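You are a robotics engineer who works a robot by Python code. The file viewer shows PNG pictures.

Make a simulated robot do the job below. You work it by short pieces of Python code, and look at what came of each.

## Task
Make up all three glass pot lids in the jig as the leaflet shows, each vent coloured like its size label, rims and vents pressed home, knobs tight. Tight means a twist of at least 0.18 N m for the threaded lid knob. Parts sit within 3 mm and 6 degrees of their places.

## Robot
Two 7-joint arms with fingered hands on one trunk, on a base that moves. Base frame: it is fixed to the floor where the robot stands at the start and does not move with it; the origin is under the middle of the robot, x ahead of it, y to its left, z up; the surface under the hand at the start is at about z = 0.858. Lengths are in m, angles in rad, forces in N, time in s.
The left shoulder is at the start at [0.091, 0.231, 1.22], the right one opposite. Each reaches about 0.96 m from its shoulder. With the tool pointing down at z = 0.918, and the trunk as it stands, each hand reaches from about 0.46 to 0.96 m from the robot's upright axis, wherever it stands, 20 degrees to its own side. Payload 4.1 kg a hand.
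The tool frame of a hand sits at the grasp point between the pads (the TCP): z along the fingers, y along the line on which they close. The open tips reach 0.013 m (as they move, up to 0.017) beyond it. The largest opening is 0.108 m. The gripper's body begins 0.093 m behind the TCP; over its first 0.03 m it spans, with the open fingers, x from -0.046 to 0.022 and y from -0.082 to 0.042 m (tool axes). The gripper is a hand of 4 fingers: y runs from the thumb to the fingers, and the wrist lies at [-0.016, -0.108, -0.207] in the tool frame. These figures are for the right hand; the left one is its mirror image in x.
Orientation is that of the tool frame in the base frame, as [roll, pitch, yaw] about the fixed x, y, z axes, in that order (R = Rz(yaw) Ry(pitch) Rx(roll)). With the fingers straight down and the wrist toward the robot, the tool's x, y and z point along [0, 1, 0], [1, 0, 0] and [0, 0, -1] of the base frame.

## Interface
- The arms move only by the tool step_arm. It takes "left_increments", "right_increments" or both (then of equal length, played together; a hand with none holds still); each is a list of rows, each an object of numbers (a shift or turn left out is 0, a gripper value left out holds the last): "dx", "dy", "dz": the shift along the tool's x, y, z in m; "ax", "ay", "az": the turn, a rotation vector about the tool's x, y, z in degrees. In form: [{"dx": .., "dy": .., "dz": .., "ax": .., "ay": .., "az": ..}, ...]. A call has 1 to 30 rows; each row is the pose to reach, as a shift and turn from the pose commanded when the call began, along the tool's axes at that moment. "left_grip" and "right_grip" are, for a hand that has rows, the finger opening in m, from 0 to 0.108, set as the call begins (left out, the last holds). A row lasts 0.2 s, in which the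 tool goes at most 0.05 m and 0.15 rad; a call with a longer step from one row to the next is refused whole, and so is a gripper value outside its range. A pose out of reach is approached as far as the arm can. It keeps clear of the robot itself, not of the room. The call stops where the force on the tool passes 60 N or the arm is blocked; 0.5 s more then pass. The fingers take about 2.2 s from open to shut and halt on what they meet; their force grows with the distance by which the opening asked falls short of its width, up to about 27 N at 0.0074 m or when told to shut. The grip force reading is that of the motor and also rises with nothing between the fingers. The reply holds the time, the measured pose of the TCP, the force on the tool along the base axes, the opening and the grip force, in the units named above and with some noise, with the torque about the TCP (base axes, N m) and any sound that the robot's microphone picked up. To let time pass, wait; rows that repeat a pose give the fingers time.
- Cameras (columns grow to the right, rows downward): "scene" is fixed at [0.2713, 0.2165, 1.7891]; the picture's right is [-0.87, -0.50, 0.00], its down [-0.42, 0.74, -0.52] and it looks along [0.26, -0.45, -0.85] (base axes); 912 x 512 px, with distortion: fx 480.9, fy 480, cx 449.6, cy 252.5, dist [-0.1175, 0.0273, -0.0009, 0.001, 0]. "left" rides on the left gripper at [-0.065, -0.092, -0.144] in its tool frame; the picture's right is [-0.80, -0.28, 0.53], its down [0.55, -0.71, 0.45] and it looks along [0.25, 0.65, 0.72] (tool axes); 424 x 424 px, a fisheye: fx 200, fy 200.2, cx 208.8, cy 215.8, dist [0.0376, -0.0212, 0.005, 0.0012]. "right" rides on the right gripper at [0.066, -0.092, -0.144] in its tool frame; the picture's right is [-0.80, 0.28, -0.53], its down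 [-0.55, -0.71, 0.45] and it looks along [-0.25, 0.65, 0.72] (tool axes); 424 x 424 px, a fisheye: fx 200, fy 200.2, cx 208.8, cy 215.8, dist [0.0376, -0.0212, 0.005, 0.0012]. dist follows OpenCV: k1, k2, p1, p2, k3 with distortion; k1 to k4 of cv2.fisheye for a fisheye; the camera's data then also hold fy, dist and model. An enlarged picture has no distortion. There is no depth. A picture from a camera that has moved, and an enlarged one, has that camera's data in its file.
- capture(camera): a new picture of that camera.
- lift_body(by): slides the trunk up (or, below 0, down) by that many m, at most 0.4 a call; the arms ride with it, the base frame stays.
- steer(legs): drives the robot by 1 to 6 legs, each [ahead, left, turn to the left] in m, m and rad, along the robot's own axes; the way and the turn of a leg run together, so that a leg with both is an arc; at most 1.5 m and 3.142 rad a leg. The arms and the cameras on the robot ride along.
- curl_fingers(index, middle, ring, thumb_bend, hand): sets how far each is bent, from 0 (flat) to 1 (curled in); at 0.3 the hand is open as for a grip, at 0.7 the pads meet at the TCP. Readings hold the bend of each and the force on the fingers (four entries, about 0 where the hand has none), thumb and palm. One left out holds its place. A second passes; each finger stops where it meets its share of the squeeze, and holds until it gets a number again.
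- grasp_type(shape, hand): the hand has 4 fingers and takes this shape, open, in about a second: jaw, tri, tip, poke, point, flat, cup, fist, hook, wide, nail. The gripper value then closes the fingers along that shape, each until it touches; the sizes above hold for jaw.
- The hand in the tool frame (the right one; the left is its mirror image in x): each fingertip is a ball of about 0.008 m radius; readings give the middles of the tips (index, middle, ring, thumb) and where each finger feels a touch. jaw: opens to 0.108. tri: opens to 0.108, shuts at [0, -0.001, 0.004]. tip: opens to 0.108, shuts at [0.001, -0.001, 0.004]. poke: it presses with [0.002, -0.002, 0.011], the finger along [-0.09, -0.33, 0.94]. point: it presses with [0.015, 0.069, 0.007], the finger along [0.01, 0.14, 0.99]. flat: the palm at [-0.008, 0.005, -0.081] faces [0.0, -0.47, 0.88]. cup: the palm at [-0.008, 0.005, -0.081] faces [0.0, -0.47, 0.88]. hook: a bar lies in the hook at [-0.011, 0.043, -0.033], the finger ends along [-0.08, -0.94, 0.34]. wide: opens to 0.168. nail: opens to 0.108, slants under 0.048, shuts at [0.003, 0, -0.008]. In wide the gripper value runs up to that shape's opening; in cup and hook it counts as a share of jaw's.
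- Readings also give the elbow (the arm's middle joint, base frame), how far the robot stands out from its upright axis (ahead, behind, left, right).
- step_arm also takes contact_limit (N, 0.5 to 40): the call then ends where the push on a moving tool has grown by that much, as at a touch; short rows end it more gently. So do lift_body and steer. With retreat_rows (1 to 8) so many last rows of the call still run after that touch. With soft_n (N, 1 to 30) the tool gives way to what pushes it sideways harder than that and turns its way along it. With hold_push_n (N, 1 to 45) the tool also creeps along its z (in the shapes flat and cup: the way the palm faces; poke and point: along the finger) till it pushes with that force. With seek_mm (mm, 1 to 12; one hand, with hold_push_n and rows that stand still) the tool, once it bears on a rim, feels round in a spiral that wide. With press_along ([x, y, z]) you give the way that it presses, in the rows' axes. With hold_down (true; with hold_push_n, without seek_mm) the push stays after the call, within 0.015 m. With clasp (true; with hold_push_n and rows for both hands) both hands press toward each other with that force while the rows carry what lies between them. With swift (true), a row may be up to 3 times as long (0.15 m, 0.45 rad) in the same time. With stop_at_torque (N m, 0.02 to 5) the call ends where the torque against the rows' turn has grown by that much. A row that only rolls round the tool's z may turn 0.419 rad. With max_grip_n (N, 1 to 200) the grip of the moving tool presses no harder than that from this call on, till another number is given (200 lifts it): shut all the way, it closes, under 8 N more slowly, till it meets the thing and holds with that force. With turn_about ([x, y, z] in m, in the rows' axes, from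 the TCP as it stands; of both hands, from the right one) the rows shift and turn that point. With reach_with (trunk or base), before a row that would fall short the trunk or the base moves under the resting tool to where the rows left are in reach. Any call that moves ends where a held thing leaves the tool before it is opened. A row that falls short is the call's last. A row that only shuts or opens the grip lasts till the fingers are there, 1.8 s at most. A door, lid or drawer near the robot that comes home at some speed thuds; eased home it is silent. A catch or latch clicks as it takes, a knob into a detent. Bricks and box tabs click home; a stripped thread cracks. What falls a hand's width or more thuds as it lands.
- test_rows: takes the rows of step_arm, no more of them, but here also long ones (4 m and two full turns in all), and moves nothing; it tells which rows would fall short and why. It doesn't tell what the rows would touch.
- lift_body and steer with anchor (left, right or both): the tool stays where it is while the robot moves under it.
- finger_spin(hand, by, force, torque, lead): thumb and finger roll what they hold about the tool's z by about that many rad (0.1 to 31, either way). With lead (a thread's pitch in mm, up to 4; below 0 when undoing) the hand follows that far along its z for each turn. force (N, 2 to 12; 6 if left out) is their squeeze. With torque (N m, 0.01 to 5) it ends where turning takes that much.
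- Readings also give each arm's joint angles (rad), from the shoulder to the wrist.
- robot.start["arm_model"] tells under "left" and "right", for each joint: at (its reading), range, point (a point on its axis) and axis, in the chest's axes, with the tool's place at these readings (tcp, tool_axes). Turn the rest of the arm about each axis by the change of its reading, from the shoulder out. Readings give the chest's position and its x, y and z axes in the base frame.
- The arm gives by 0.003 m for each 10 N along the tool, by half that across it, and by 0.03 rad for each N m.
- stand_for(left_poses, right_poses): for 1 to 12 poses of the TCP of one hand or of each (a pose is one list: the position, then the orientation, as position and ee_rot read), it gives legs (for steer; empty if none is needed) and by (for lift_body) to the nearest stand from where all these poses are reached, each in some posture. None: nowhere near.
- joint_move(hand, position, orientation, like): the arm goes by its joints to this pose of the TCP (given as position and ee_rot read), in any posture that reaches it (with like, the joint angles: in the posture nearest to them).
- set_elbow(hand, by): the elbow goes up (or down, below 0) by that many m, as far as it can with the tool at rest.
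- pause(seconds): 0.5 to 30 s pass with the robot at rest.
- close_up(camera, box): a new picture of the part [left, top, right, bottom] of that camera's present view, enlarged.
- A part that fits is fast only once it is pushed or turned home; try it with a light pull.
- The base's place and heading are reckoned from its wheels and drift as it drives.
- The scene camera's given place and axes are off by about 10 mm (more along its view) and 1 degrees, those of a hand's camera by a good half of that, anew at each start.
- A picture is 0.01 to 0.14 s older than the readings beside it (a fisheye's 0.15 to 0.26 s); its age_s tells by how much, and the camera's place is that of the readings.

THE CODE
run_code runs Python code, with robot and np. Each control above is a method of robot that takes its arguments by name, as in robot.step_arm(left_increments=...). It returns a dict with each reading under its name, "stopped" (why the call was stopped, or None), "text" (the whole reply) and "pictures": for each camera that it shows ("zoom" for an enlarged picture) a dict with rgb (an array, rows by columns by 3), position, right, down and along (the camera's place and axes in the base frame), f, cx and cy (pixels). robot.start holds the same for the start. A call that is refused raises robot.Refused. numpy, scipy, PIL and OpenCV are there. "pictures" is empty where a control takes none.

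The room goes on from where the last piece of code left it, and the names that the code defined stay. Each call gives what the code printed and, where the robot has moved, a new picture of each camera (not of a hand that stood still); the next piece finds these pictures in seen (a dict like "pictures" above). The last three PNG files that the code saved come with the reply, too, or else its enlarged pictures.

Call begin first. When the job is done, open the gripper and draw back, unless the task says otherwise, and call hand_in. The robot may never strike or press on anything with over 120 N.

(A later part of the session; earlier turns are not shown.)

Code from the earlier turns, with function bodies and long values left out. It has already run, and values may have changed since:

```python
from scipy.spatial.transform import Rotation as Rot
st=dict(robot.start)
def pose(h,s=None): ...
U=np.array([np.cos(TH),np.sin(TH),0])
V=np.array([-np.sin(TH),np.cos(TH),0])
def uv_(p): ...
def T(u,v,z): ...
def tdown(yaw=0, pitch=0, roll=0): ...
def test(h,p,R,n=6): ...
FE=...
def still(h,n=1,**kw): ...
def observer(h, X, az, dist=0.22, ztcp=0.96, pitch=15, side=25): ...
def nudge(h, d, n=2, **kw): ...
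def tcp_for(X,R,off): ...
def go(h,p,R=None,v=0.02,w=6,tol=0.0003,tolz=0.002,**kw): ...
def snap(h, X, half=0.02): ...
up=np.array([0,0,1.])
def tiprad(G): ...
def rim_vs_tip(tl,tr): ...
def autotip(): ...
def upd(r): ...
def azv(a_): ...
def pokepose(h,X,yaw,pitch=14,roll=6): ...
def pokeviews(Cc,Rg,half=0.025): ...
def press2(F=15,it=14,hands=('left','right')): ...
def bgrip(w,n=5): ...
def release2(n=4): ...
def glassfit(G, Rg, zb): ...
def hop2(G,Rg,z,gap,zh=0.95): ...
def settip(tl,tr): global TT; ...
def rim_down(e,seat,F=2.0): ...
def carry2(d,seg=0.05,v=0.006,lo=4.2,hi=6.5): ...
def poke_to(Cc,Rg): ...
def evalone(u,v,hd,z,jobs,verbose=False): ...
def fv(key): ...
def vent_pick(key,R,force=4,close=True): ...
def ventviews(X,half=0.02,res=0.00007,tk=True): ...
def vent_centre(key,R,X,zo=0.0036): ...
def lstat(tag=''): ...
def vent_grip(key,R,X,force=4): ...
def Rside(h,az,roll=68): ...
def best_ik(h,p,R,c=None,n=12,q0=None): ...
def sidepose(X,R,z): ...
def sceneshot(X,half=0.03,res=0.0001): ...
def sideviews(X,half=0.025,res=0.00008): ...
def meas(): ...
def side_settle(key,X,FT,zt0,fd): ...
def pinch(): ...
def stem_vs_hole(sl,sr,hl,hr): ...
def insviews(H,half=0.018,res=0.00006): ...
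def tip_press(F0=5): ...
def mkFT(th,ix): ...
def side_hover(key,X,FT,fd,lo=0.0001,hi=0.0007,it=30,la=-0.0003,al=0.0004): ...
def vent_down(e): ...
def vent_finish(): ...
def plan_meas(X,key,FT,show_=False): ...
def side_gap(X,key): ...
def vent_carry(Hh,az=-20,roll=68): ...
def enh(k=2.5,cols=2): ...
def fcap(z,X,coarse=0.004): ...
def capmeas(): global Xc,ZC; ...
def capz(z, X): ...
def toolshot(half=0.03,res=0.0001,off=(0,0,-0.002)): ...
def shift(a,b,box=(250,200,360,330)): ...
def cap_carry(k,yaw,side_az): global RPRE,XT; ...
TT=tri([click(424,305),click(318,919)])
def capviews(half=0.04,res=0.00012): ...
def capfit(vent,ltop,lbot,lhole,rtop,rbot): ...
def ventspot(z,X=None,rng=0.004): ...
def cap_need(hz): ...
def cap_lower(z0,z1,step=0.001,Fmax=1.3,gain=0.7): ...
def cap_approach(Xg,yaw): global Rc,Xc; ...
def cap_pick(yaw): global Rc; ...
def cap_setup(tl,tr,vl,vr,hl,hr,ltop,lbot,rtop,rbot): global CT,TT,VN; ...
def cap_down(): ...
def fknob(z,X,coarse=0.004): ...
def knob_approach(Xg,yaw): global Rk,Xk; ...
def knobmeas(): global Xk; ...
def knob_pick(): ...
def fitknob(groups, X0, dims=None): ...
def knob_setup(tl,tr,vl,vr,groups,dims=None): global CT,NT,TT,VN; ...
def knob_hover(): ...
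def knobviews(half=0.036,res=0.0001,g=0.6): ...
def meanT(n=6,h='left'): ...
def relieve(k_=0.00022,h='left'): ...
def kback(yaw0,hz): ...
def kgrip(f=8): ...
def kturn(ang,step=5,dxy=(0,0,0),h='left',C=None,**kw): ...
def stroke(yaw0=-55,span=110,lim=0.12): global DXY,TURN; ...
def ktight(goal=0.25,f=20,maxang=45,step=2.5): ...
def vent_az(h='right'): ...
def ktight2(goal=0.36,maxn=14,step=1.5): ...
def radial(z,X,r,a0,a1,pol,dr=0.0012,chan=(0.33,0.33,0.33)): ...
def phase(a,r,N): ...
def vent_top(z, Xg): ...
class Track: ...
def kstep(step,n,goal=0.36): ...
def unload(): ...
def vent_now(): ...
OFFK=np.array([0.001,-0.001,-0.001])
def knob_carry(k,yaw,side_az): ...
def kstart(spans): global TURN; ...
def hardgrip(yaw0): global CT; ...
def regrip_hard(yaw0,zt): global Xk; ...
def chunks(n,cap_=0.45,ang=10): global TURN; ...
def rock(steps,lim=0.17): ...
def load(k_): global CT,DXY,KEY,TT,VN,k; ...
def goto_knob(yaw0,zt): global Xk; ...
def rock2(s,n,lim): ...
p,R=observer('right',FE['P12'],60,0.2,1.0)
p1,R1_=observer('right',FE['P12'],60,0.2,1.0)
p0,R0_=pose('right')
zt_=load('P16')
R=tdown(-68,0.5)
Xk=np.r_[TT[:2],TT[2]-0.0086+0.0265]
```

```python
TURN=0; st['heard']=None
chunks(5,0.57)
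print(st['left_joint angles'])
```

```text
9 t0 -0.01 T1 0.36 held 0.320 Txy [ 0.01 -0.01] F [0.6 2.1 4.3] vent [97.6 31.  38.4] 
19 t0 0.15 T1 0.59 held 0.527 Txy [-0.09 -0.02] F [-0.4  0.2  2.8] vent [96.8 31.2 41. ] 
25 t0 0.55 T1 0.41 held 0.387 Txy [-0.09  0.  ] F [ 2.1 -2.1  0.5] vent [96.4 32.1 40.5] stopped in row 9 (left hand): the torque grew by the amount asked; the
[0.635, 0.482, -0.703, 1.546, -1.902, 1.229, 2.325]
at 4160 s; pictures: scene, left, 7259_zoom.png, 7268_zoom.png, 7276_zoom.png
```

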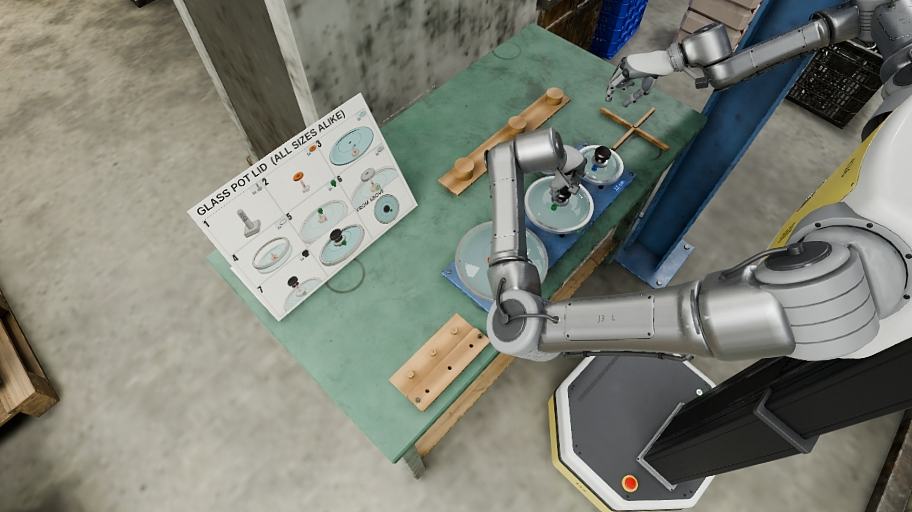

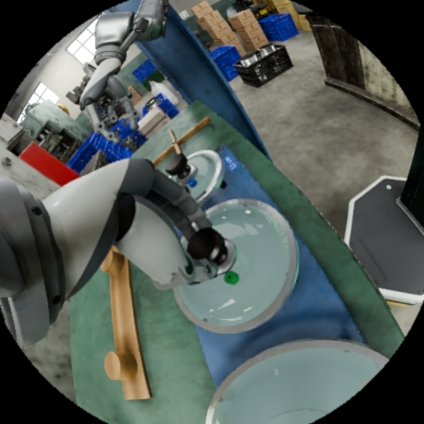

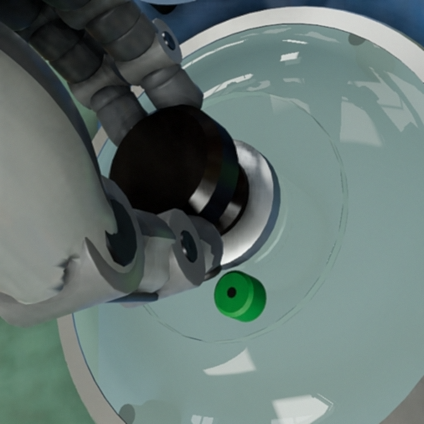

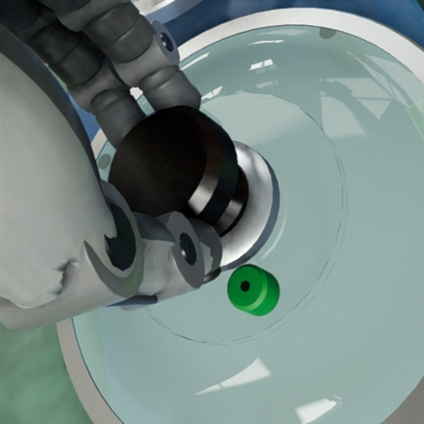

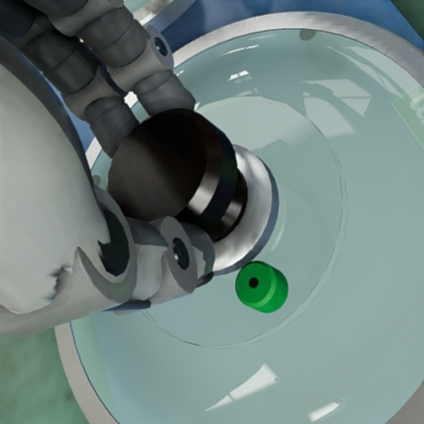

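```python
print(st['heard'])
unload(); rock([-2,-2],0.13); unload(); relieve(0.00015); still('left',2,grip=0.056); nudge('left',[0,0,0.06],8)
print(uv_(pose('left')[0]),st['heard'])
```

```text
None
unloaded [-0.05  -0.007  0.007] [ 3.1 -2.3  1.1]
-2.1 T1 -0.02 held -0.010 Txy [-0.04 -0.02] F [ 1.5 -2.2  0.3] vent 98.7
-4.0 T1 -0.06 held -0.065 Txy [-0.02  0.  ] F [-0.4  0.4  2.1] vent 101.3
unloaded [-0.007 -0.013 -0.033] [-0.4  0.2  2.2]
[ 0.4935 -0.3894  0.9951] None
at 4177 s; pictures: scene, left, 7295_zoom.png, 7300_zoom.png, 7302_zoom.png
```

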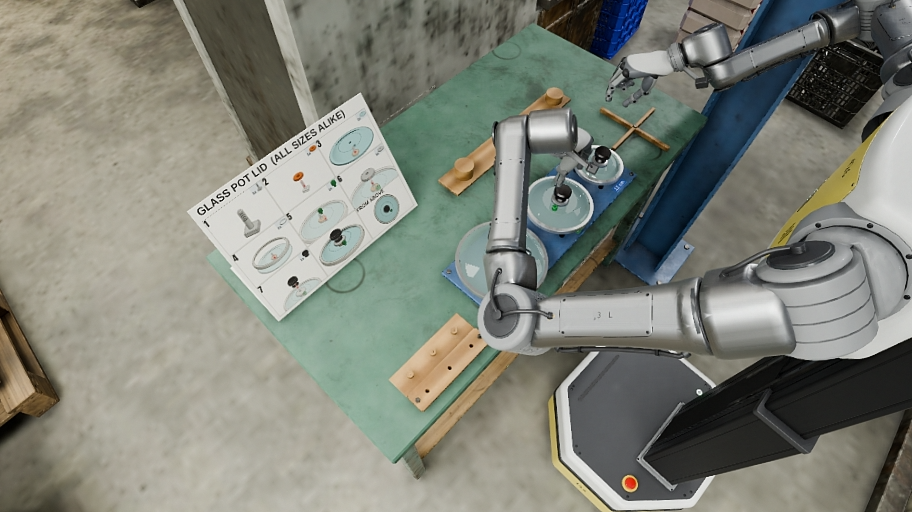

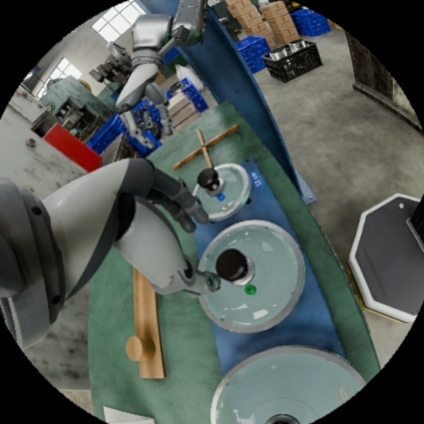

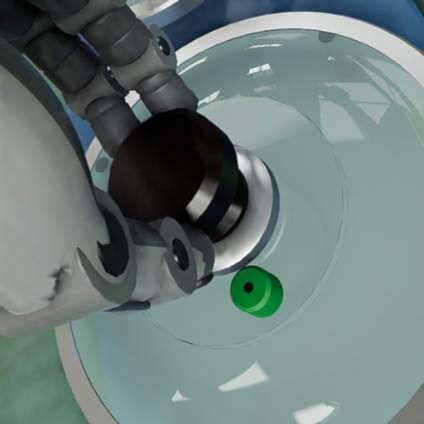

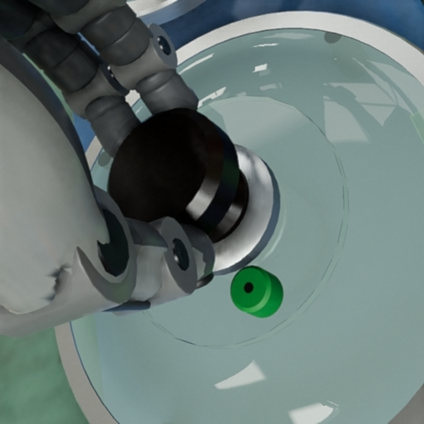

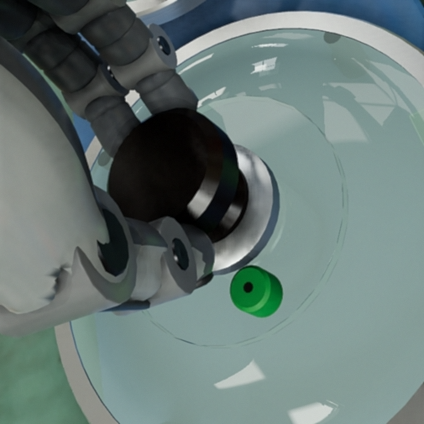

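```python
p1,R1_=observer('right',FE['P12'],60,0.2,1.0)
r=go('right',p1+0.02*U-0.015*V,R1_,tol=0,v=0.015); print(uv_(pose('right')[0]),uv_(st['right_elbow']),r['stopped'])
zt_=load('P12'); print(zt_,uv_(TT))
R=tdown(-80,0.5); Xk=np.r_[TT[:2],TT[2]-0.0086+0.0265]
test('left',np.r_[tcp_for(Xk,R,OFFK)[:2],0.99],R)
still('left',1,grip=0.056)
r=go('left',np.r_[tcp_for(Xk,R,OFFK)[:2],0.99],R,tol=0,v=0.02,w=5); print(r['stopped'],uv_(pose('left')[0]))
```

```text
[ 0.5581 -0.7223  1.0004] [ 0.1578 -0.9658  1.3262] None
0.9286 [ 0.4925 -0.5586  0.911 ]
[ 0.4917 -0.5597  0.99  ] every row is in reach | q [ 0.85  0.16 -0.76  1.42 -2.2   1.23  2.8 ] 0.0 elb [ 0.37 -0.15  1.11]
None [ 0.4904 -0.5578  0.9885]
at 4182 s; pictures: scene, right, left
```

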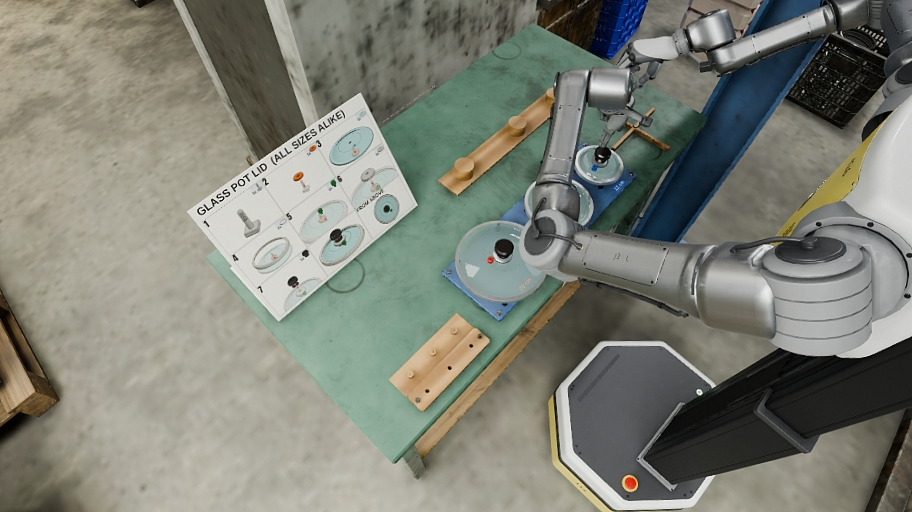

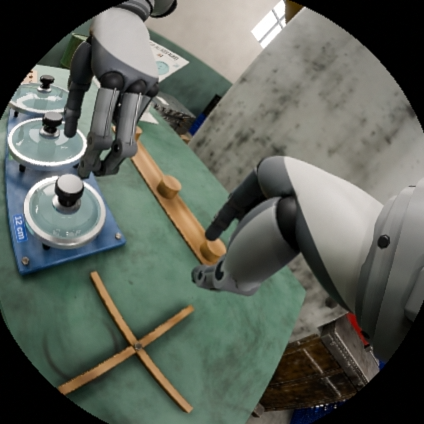

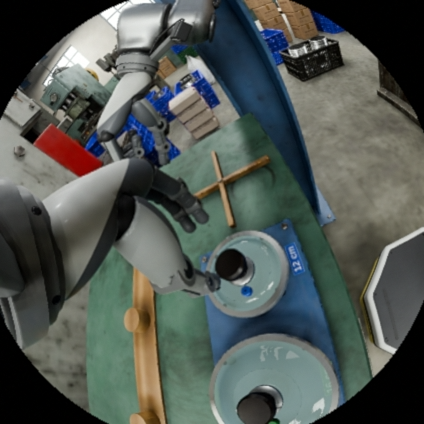

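```python
st['heard']=None
goto_knob(-80,zt_)
print(st['left_joint angles'],uv_(pose('left')[0]),st['left_gripper_width'])
TURN=0
chunks(2,0.55)
```

```text
knob [ 0.4918 -0.5583  0.9289] 0.7416666666666667
servo 1 [[0.5, 0.2, -0.6]] ... [[0.5, 0.2, -0.6]]
[13.1, 15.0, 0.0, 0.1, 25.8, 0.0] [[-0.0085, 0.0179, 0.004], [0.0071, 0.0172, 0.0035], None, [0.0013, -0.0217, 0.0026]]
unloaded [-0.017 -0.047 -0.003] [ 1.7 -0.9  4.5]
[0.773, 0.15, -0.796, 1.344, -2.218, 1.121, 2.714] [ 0.4923 -0.5592  0.9293] 0.0266
9 t0 -0.01 T1 0.34 held 0.317 Txy [-0.02 -0.02] F [ 0.4 -1.   3.3] vent [92.6 32.6 53. ] 
19 t0 0.29 T1 0.33 held 0.410 Txy [-0.03  0.  ] F [ 0.  -1.6  3.2] vent [92.  33.1 48.7]
at 4207 s; pictures: scene, left, 7322_zoom.png, 7338_zoom.png, 7346_zoom.png
```

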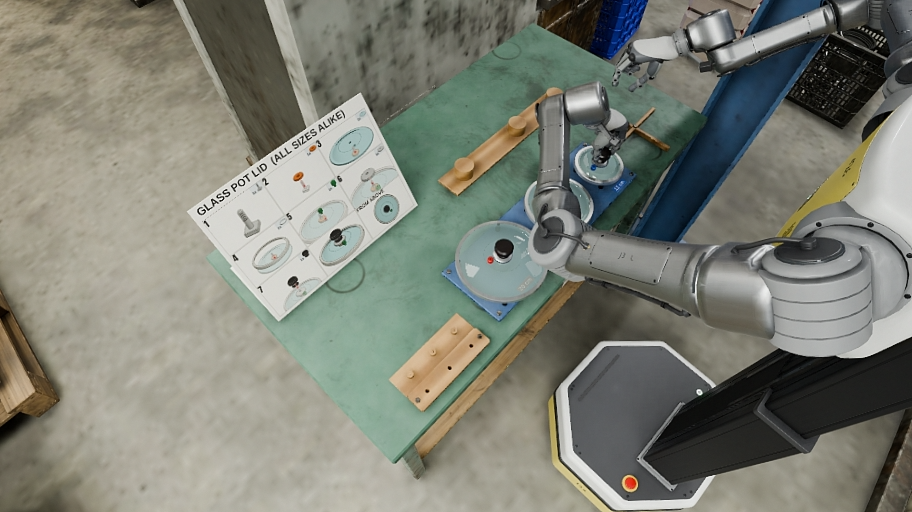

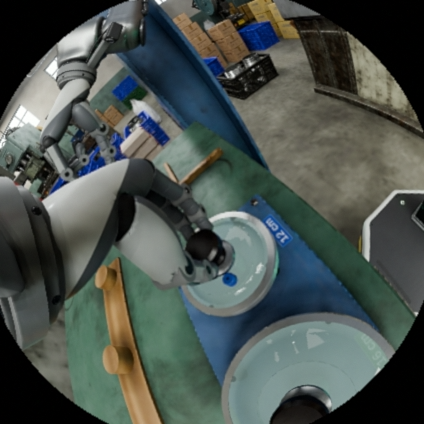

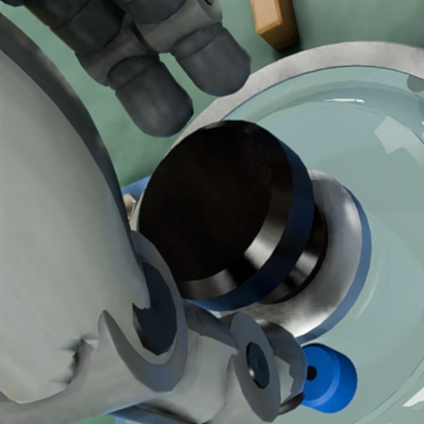

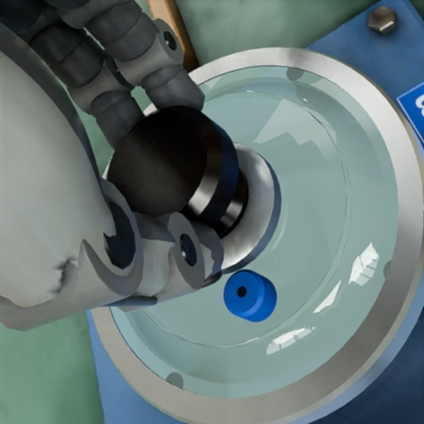

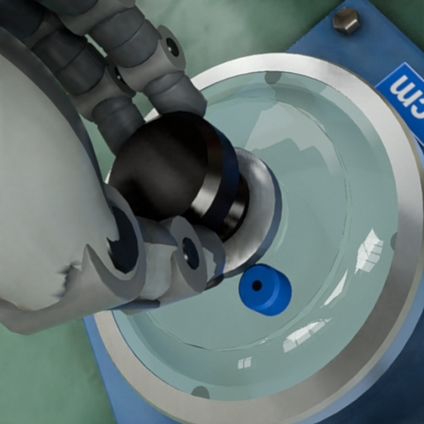

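```python
for i in range(3):
    s_=chunks(1,0.55,ang=8)
    if s_ or st['left_wrist_torque'][2]>0.49: break
print(st['left_joint angles'],st['heard'])
```

```text
27 t0 0.35 T1 0.48 held 0.447 Txy [-0.07 -0.01] F [-1.3 -2.5  2.7] vent [90.4 32.5 41.7] 
34 t0 0.29 T1 0.46 held 0.470 Txy [-0.06  0.01] F [ 1.1 -0.2  5.4] vent [88.3 33.2 42.6] 
42 t0 0.42 T1 0.48 held 0.490 Txy [-0.09  0.05] F [ 1.8 -4.4  0.5] vent [88.4 33.4 39.8] 
[0.93, 0.054, -0.815, 0.937, -1.784, 1.356, 1.792] None
at 4227 s; pictures: scene, left, 7355_zoom.png, 7364_zoom.png, 7373_zoom.png
```

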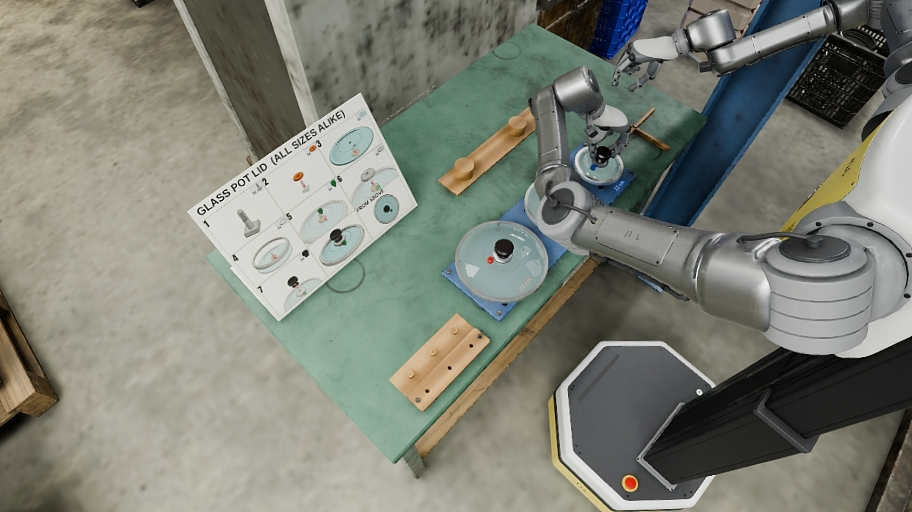

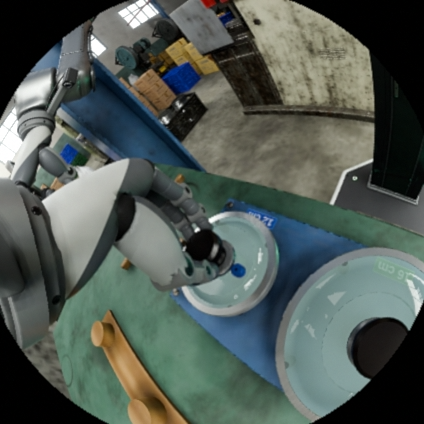

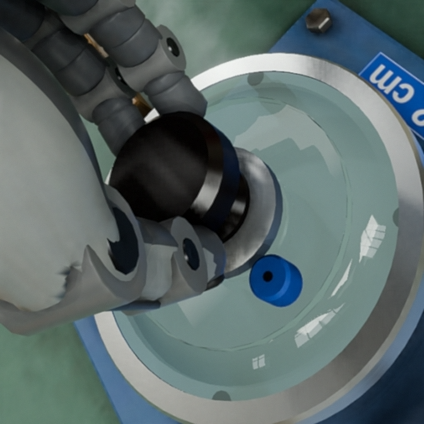

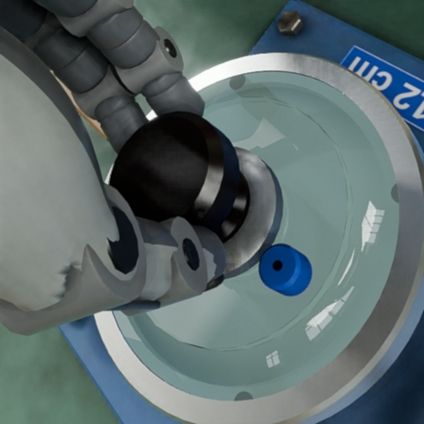

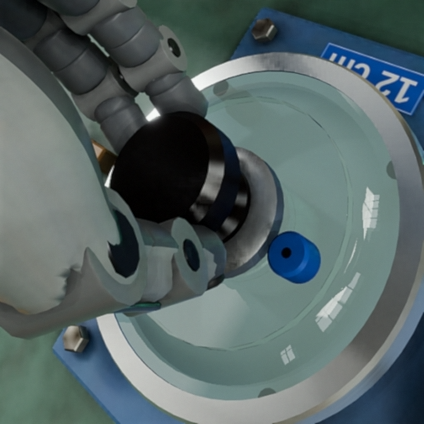

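```python
unload(); rock([-2,-2],0.13); unload(); relieve(0.00015); still('left',2,grip=0.056); nudge('left',[0,0,0.065],8)
print(uv_(pose('left')[0]),st['heard'])
```

```text
unloaded [-0.057  0.013  0.043] [ 0.2 -2.3  0.8]
-1.6 T1 -0.03 held -0.030 Txy [-0.02  0.  ] F [ 1.1 -2.1  2.8] vent 92.2
-3.7 T1 0.00 held -0.015 Txy [-0.02 -0.  ] F [-2.8 -0.5  0.4] vent 91.7
unloaded [-0.017 -0.02   0.023] [-2.4 -0.5  1. ]
[ 0.4915 -0.5585  0.9921] None
at 4246 s; pictures: scene, left, 7393_zoom.png, 7398_zoom.png, 7400_zoom.png
```

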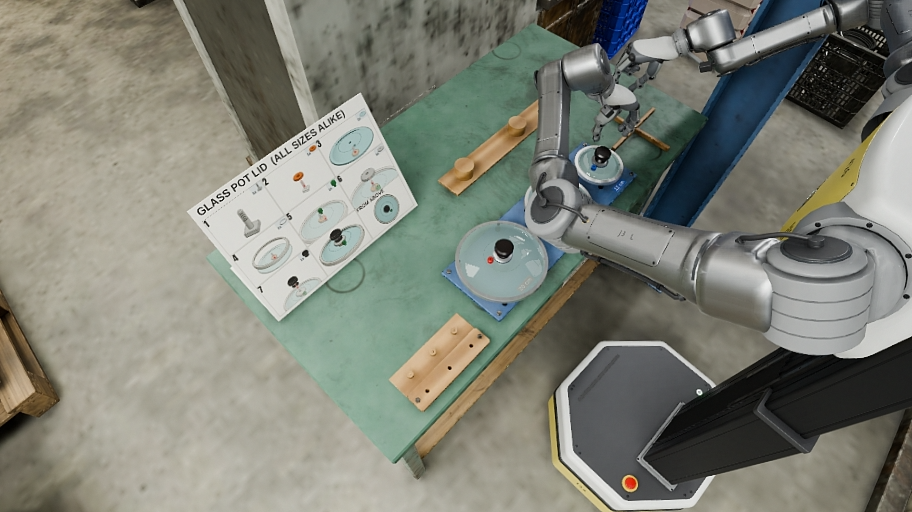

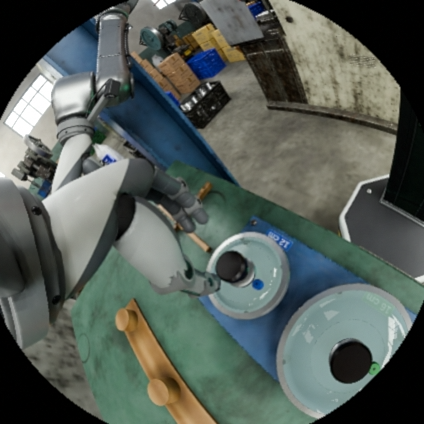

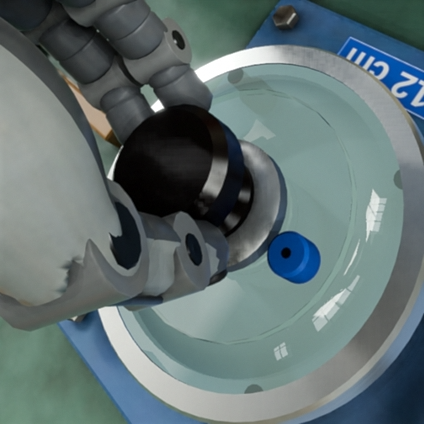

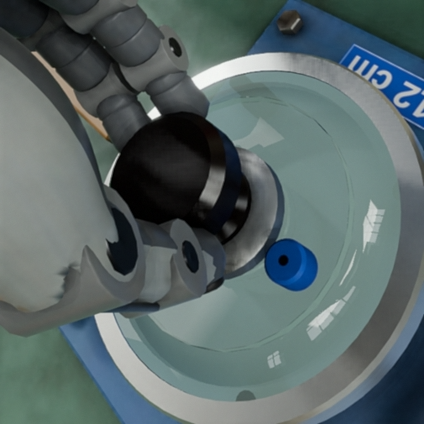

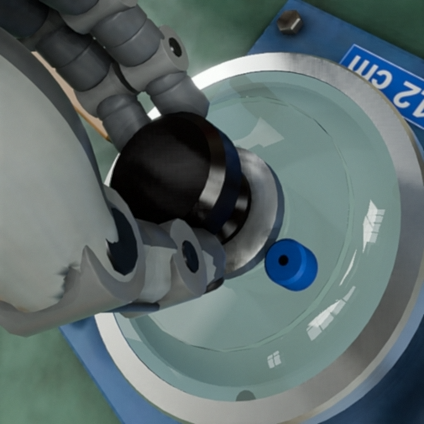

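```python
p0,R0_=pose('left')
Rm=tdown(-90,5)
r=go('left',T(0.49,-0.35,1.02),Rm,tol=0,v=0.025,w=5); print(r['stopped'],st['left_joint angles'])
p,R=observer('left',FE['P20'],-90,0.27,1.0); test('left',p,R)
r=go('left',p,R,tol=0,v=0.025,w=5); print(r['stopped'],st['left_joint angles'],uv_(pose('left')[0]))
z=snap('left',FE['P20']+0.02*up,0.12)
z=snap('right',FE['P12']+0.02*up,0.085)
r=robot.close_up(camera='scene',box=[430,130,650,325])
```

```text
None [0.628, 0.583, -0.564, 1.728, -1.799, 1.319, 2.426]
[ 0.6193 -0.0049  1.    ] every row is in reach | q [ 0.4   0.84 -0.08  1.15 -1.45  1.33  1.83] 0.0 elb [0.24 0.14 1.13]
None [0.401, 0.878, -0.145, 1.155, -1.389, 1.278, 1.813] [ 0.6202 -0.0025  0.9974]
at 4253 s; pictures: scene, left, 7413_zoom.png, 7415_zoom.png, 7416_zoom.png
```

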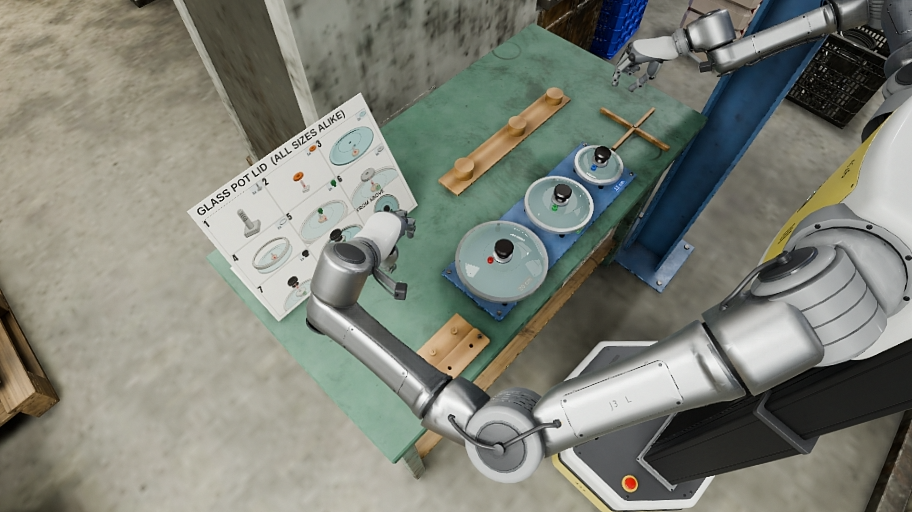

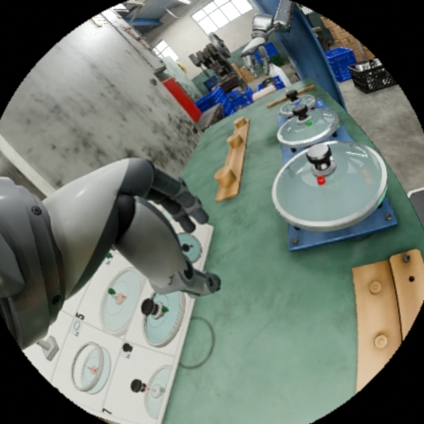

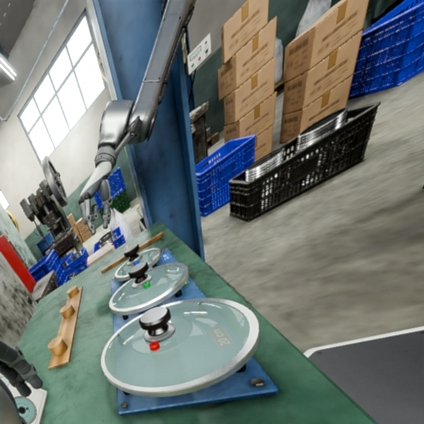

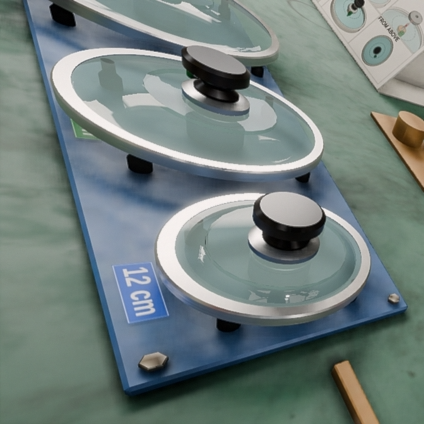

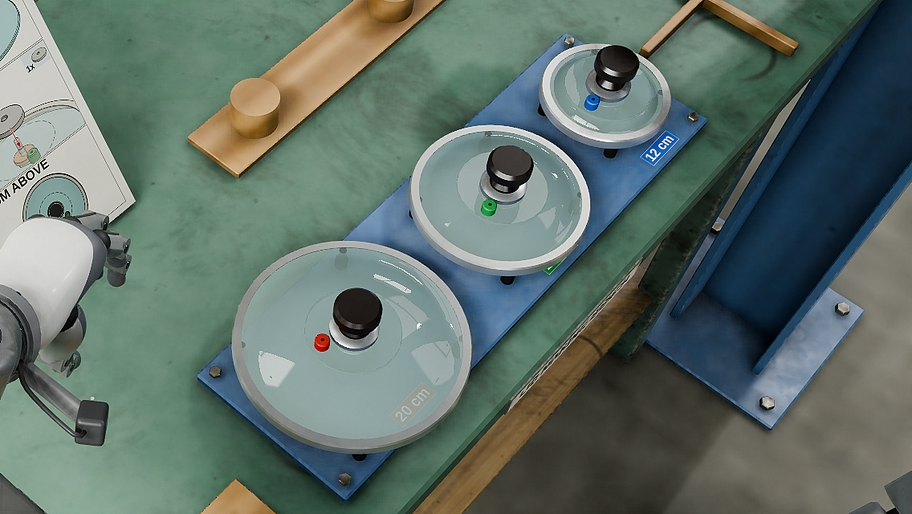

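```python
for k_ in ('P20','P16','P12'):
    X=FE[k_]+0.02*up
    z=snap('left',X,0.045)
```

```text
at 4255 s; pictures: scene, 7419_zoom.png, 7421_zoom.png, 7423_zoom.png
```

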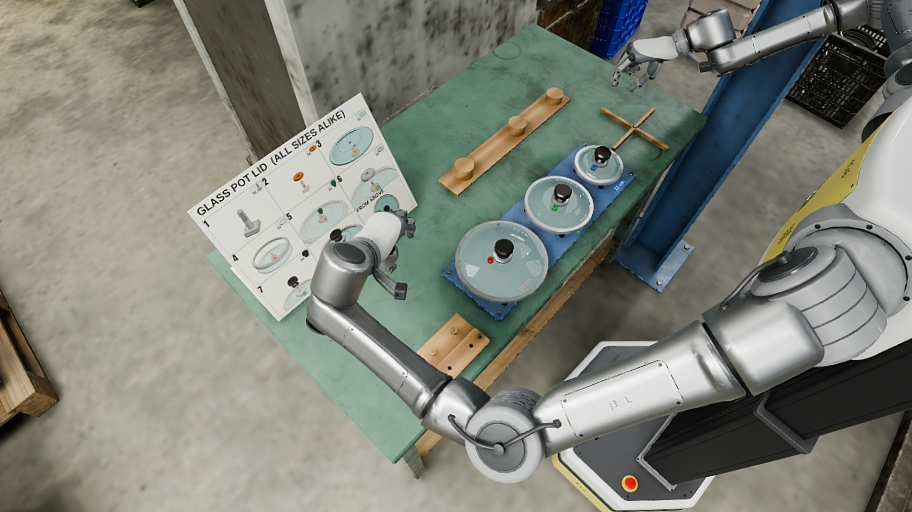

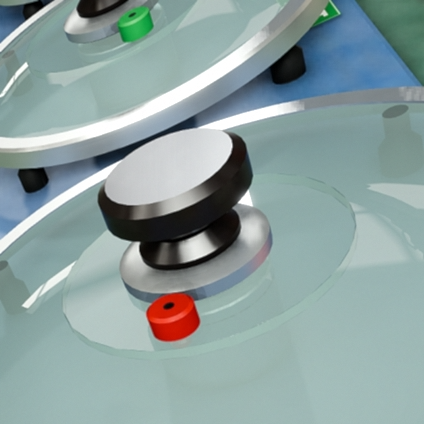

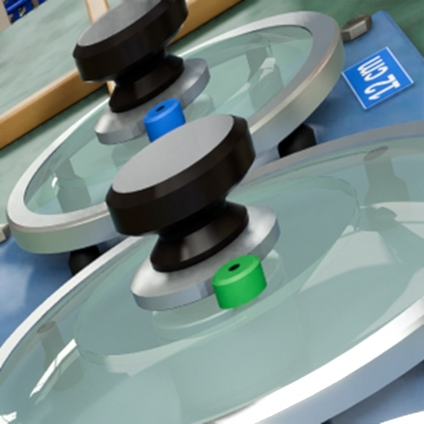

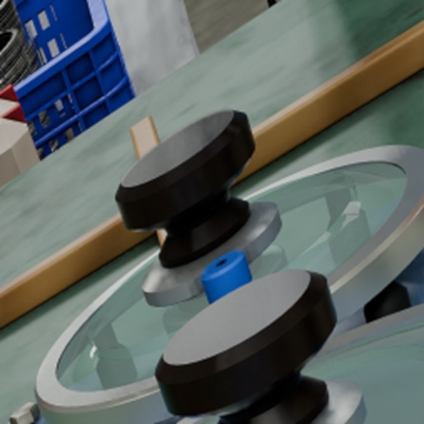

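```python
r=go('left',pose('left')[0]-0.06*U+0.04*V+0.05*up,tol=0,v=0.02); print(r['stopped'])
r=go('right',pose('right')[0]+0.04*up,tol=0,v=0.015); print(r['stopped'],uv_(st['right_elbow']))
still('left',3,grip=0.10); still('right',3,grip=0.10)
upd(robot.pause(seconds=2))
print(uv_(pose('left')[0]),uv_(pose('right')[0]),st['left_gripper_width'],st['right_gripper_width'],st['left_mean force'],st['right_mean force'],st['heard'])
r=robot.close_up(camera='scene',box=[380,70,700,420])
```

```text
None
None [ 0.1574 -0.9699  1.3593]
[0.5615 0.0376 1.0505] [ 0.5558 -0.7214  1.0403] 0.1002 0.0981 [0.11, 0.05, 0.2] [-0.22, 0.0, 0.08] None
at 4263 s; pictures: scene, right, left, 7430_zoom.png
```

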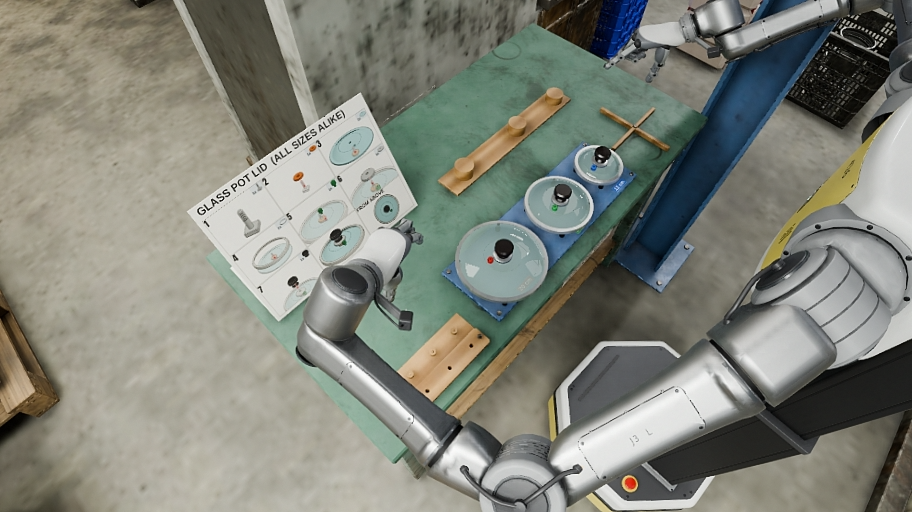

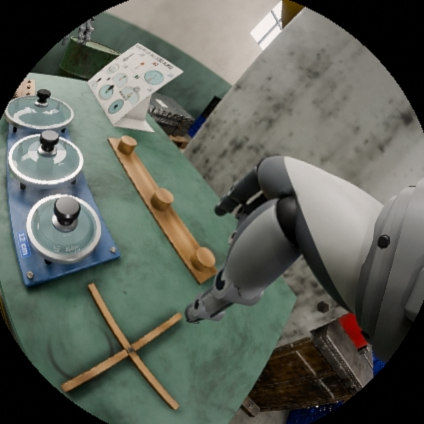

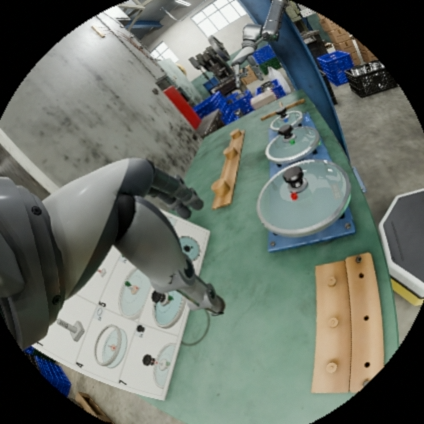

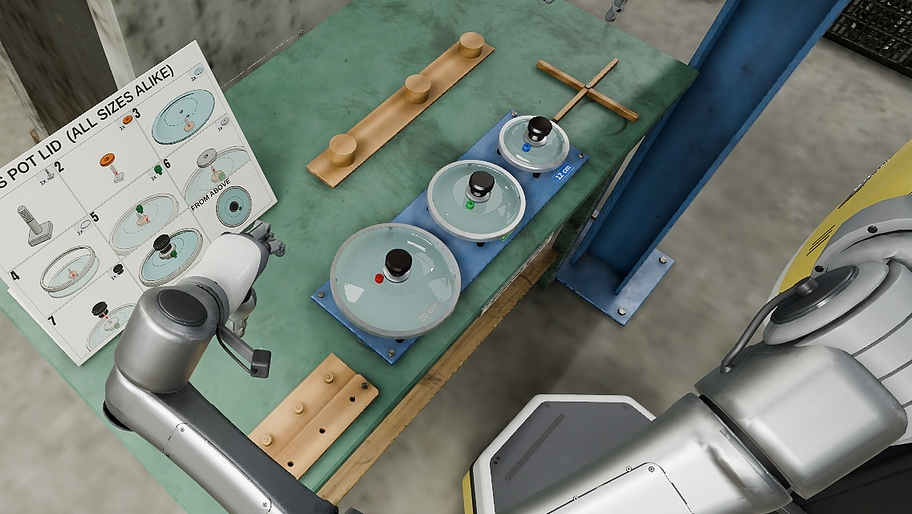

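Request:
hand_in()

```text
Handed in.
```

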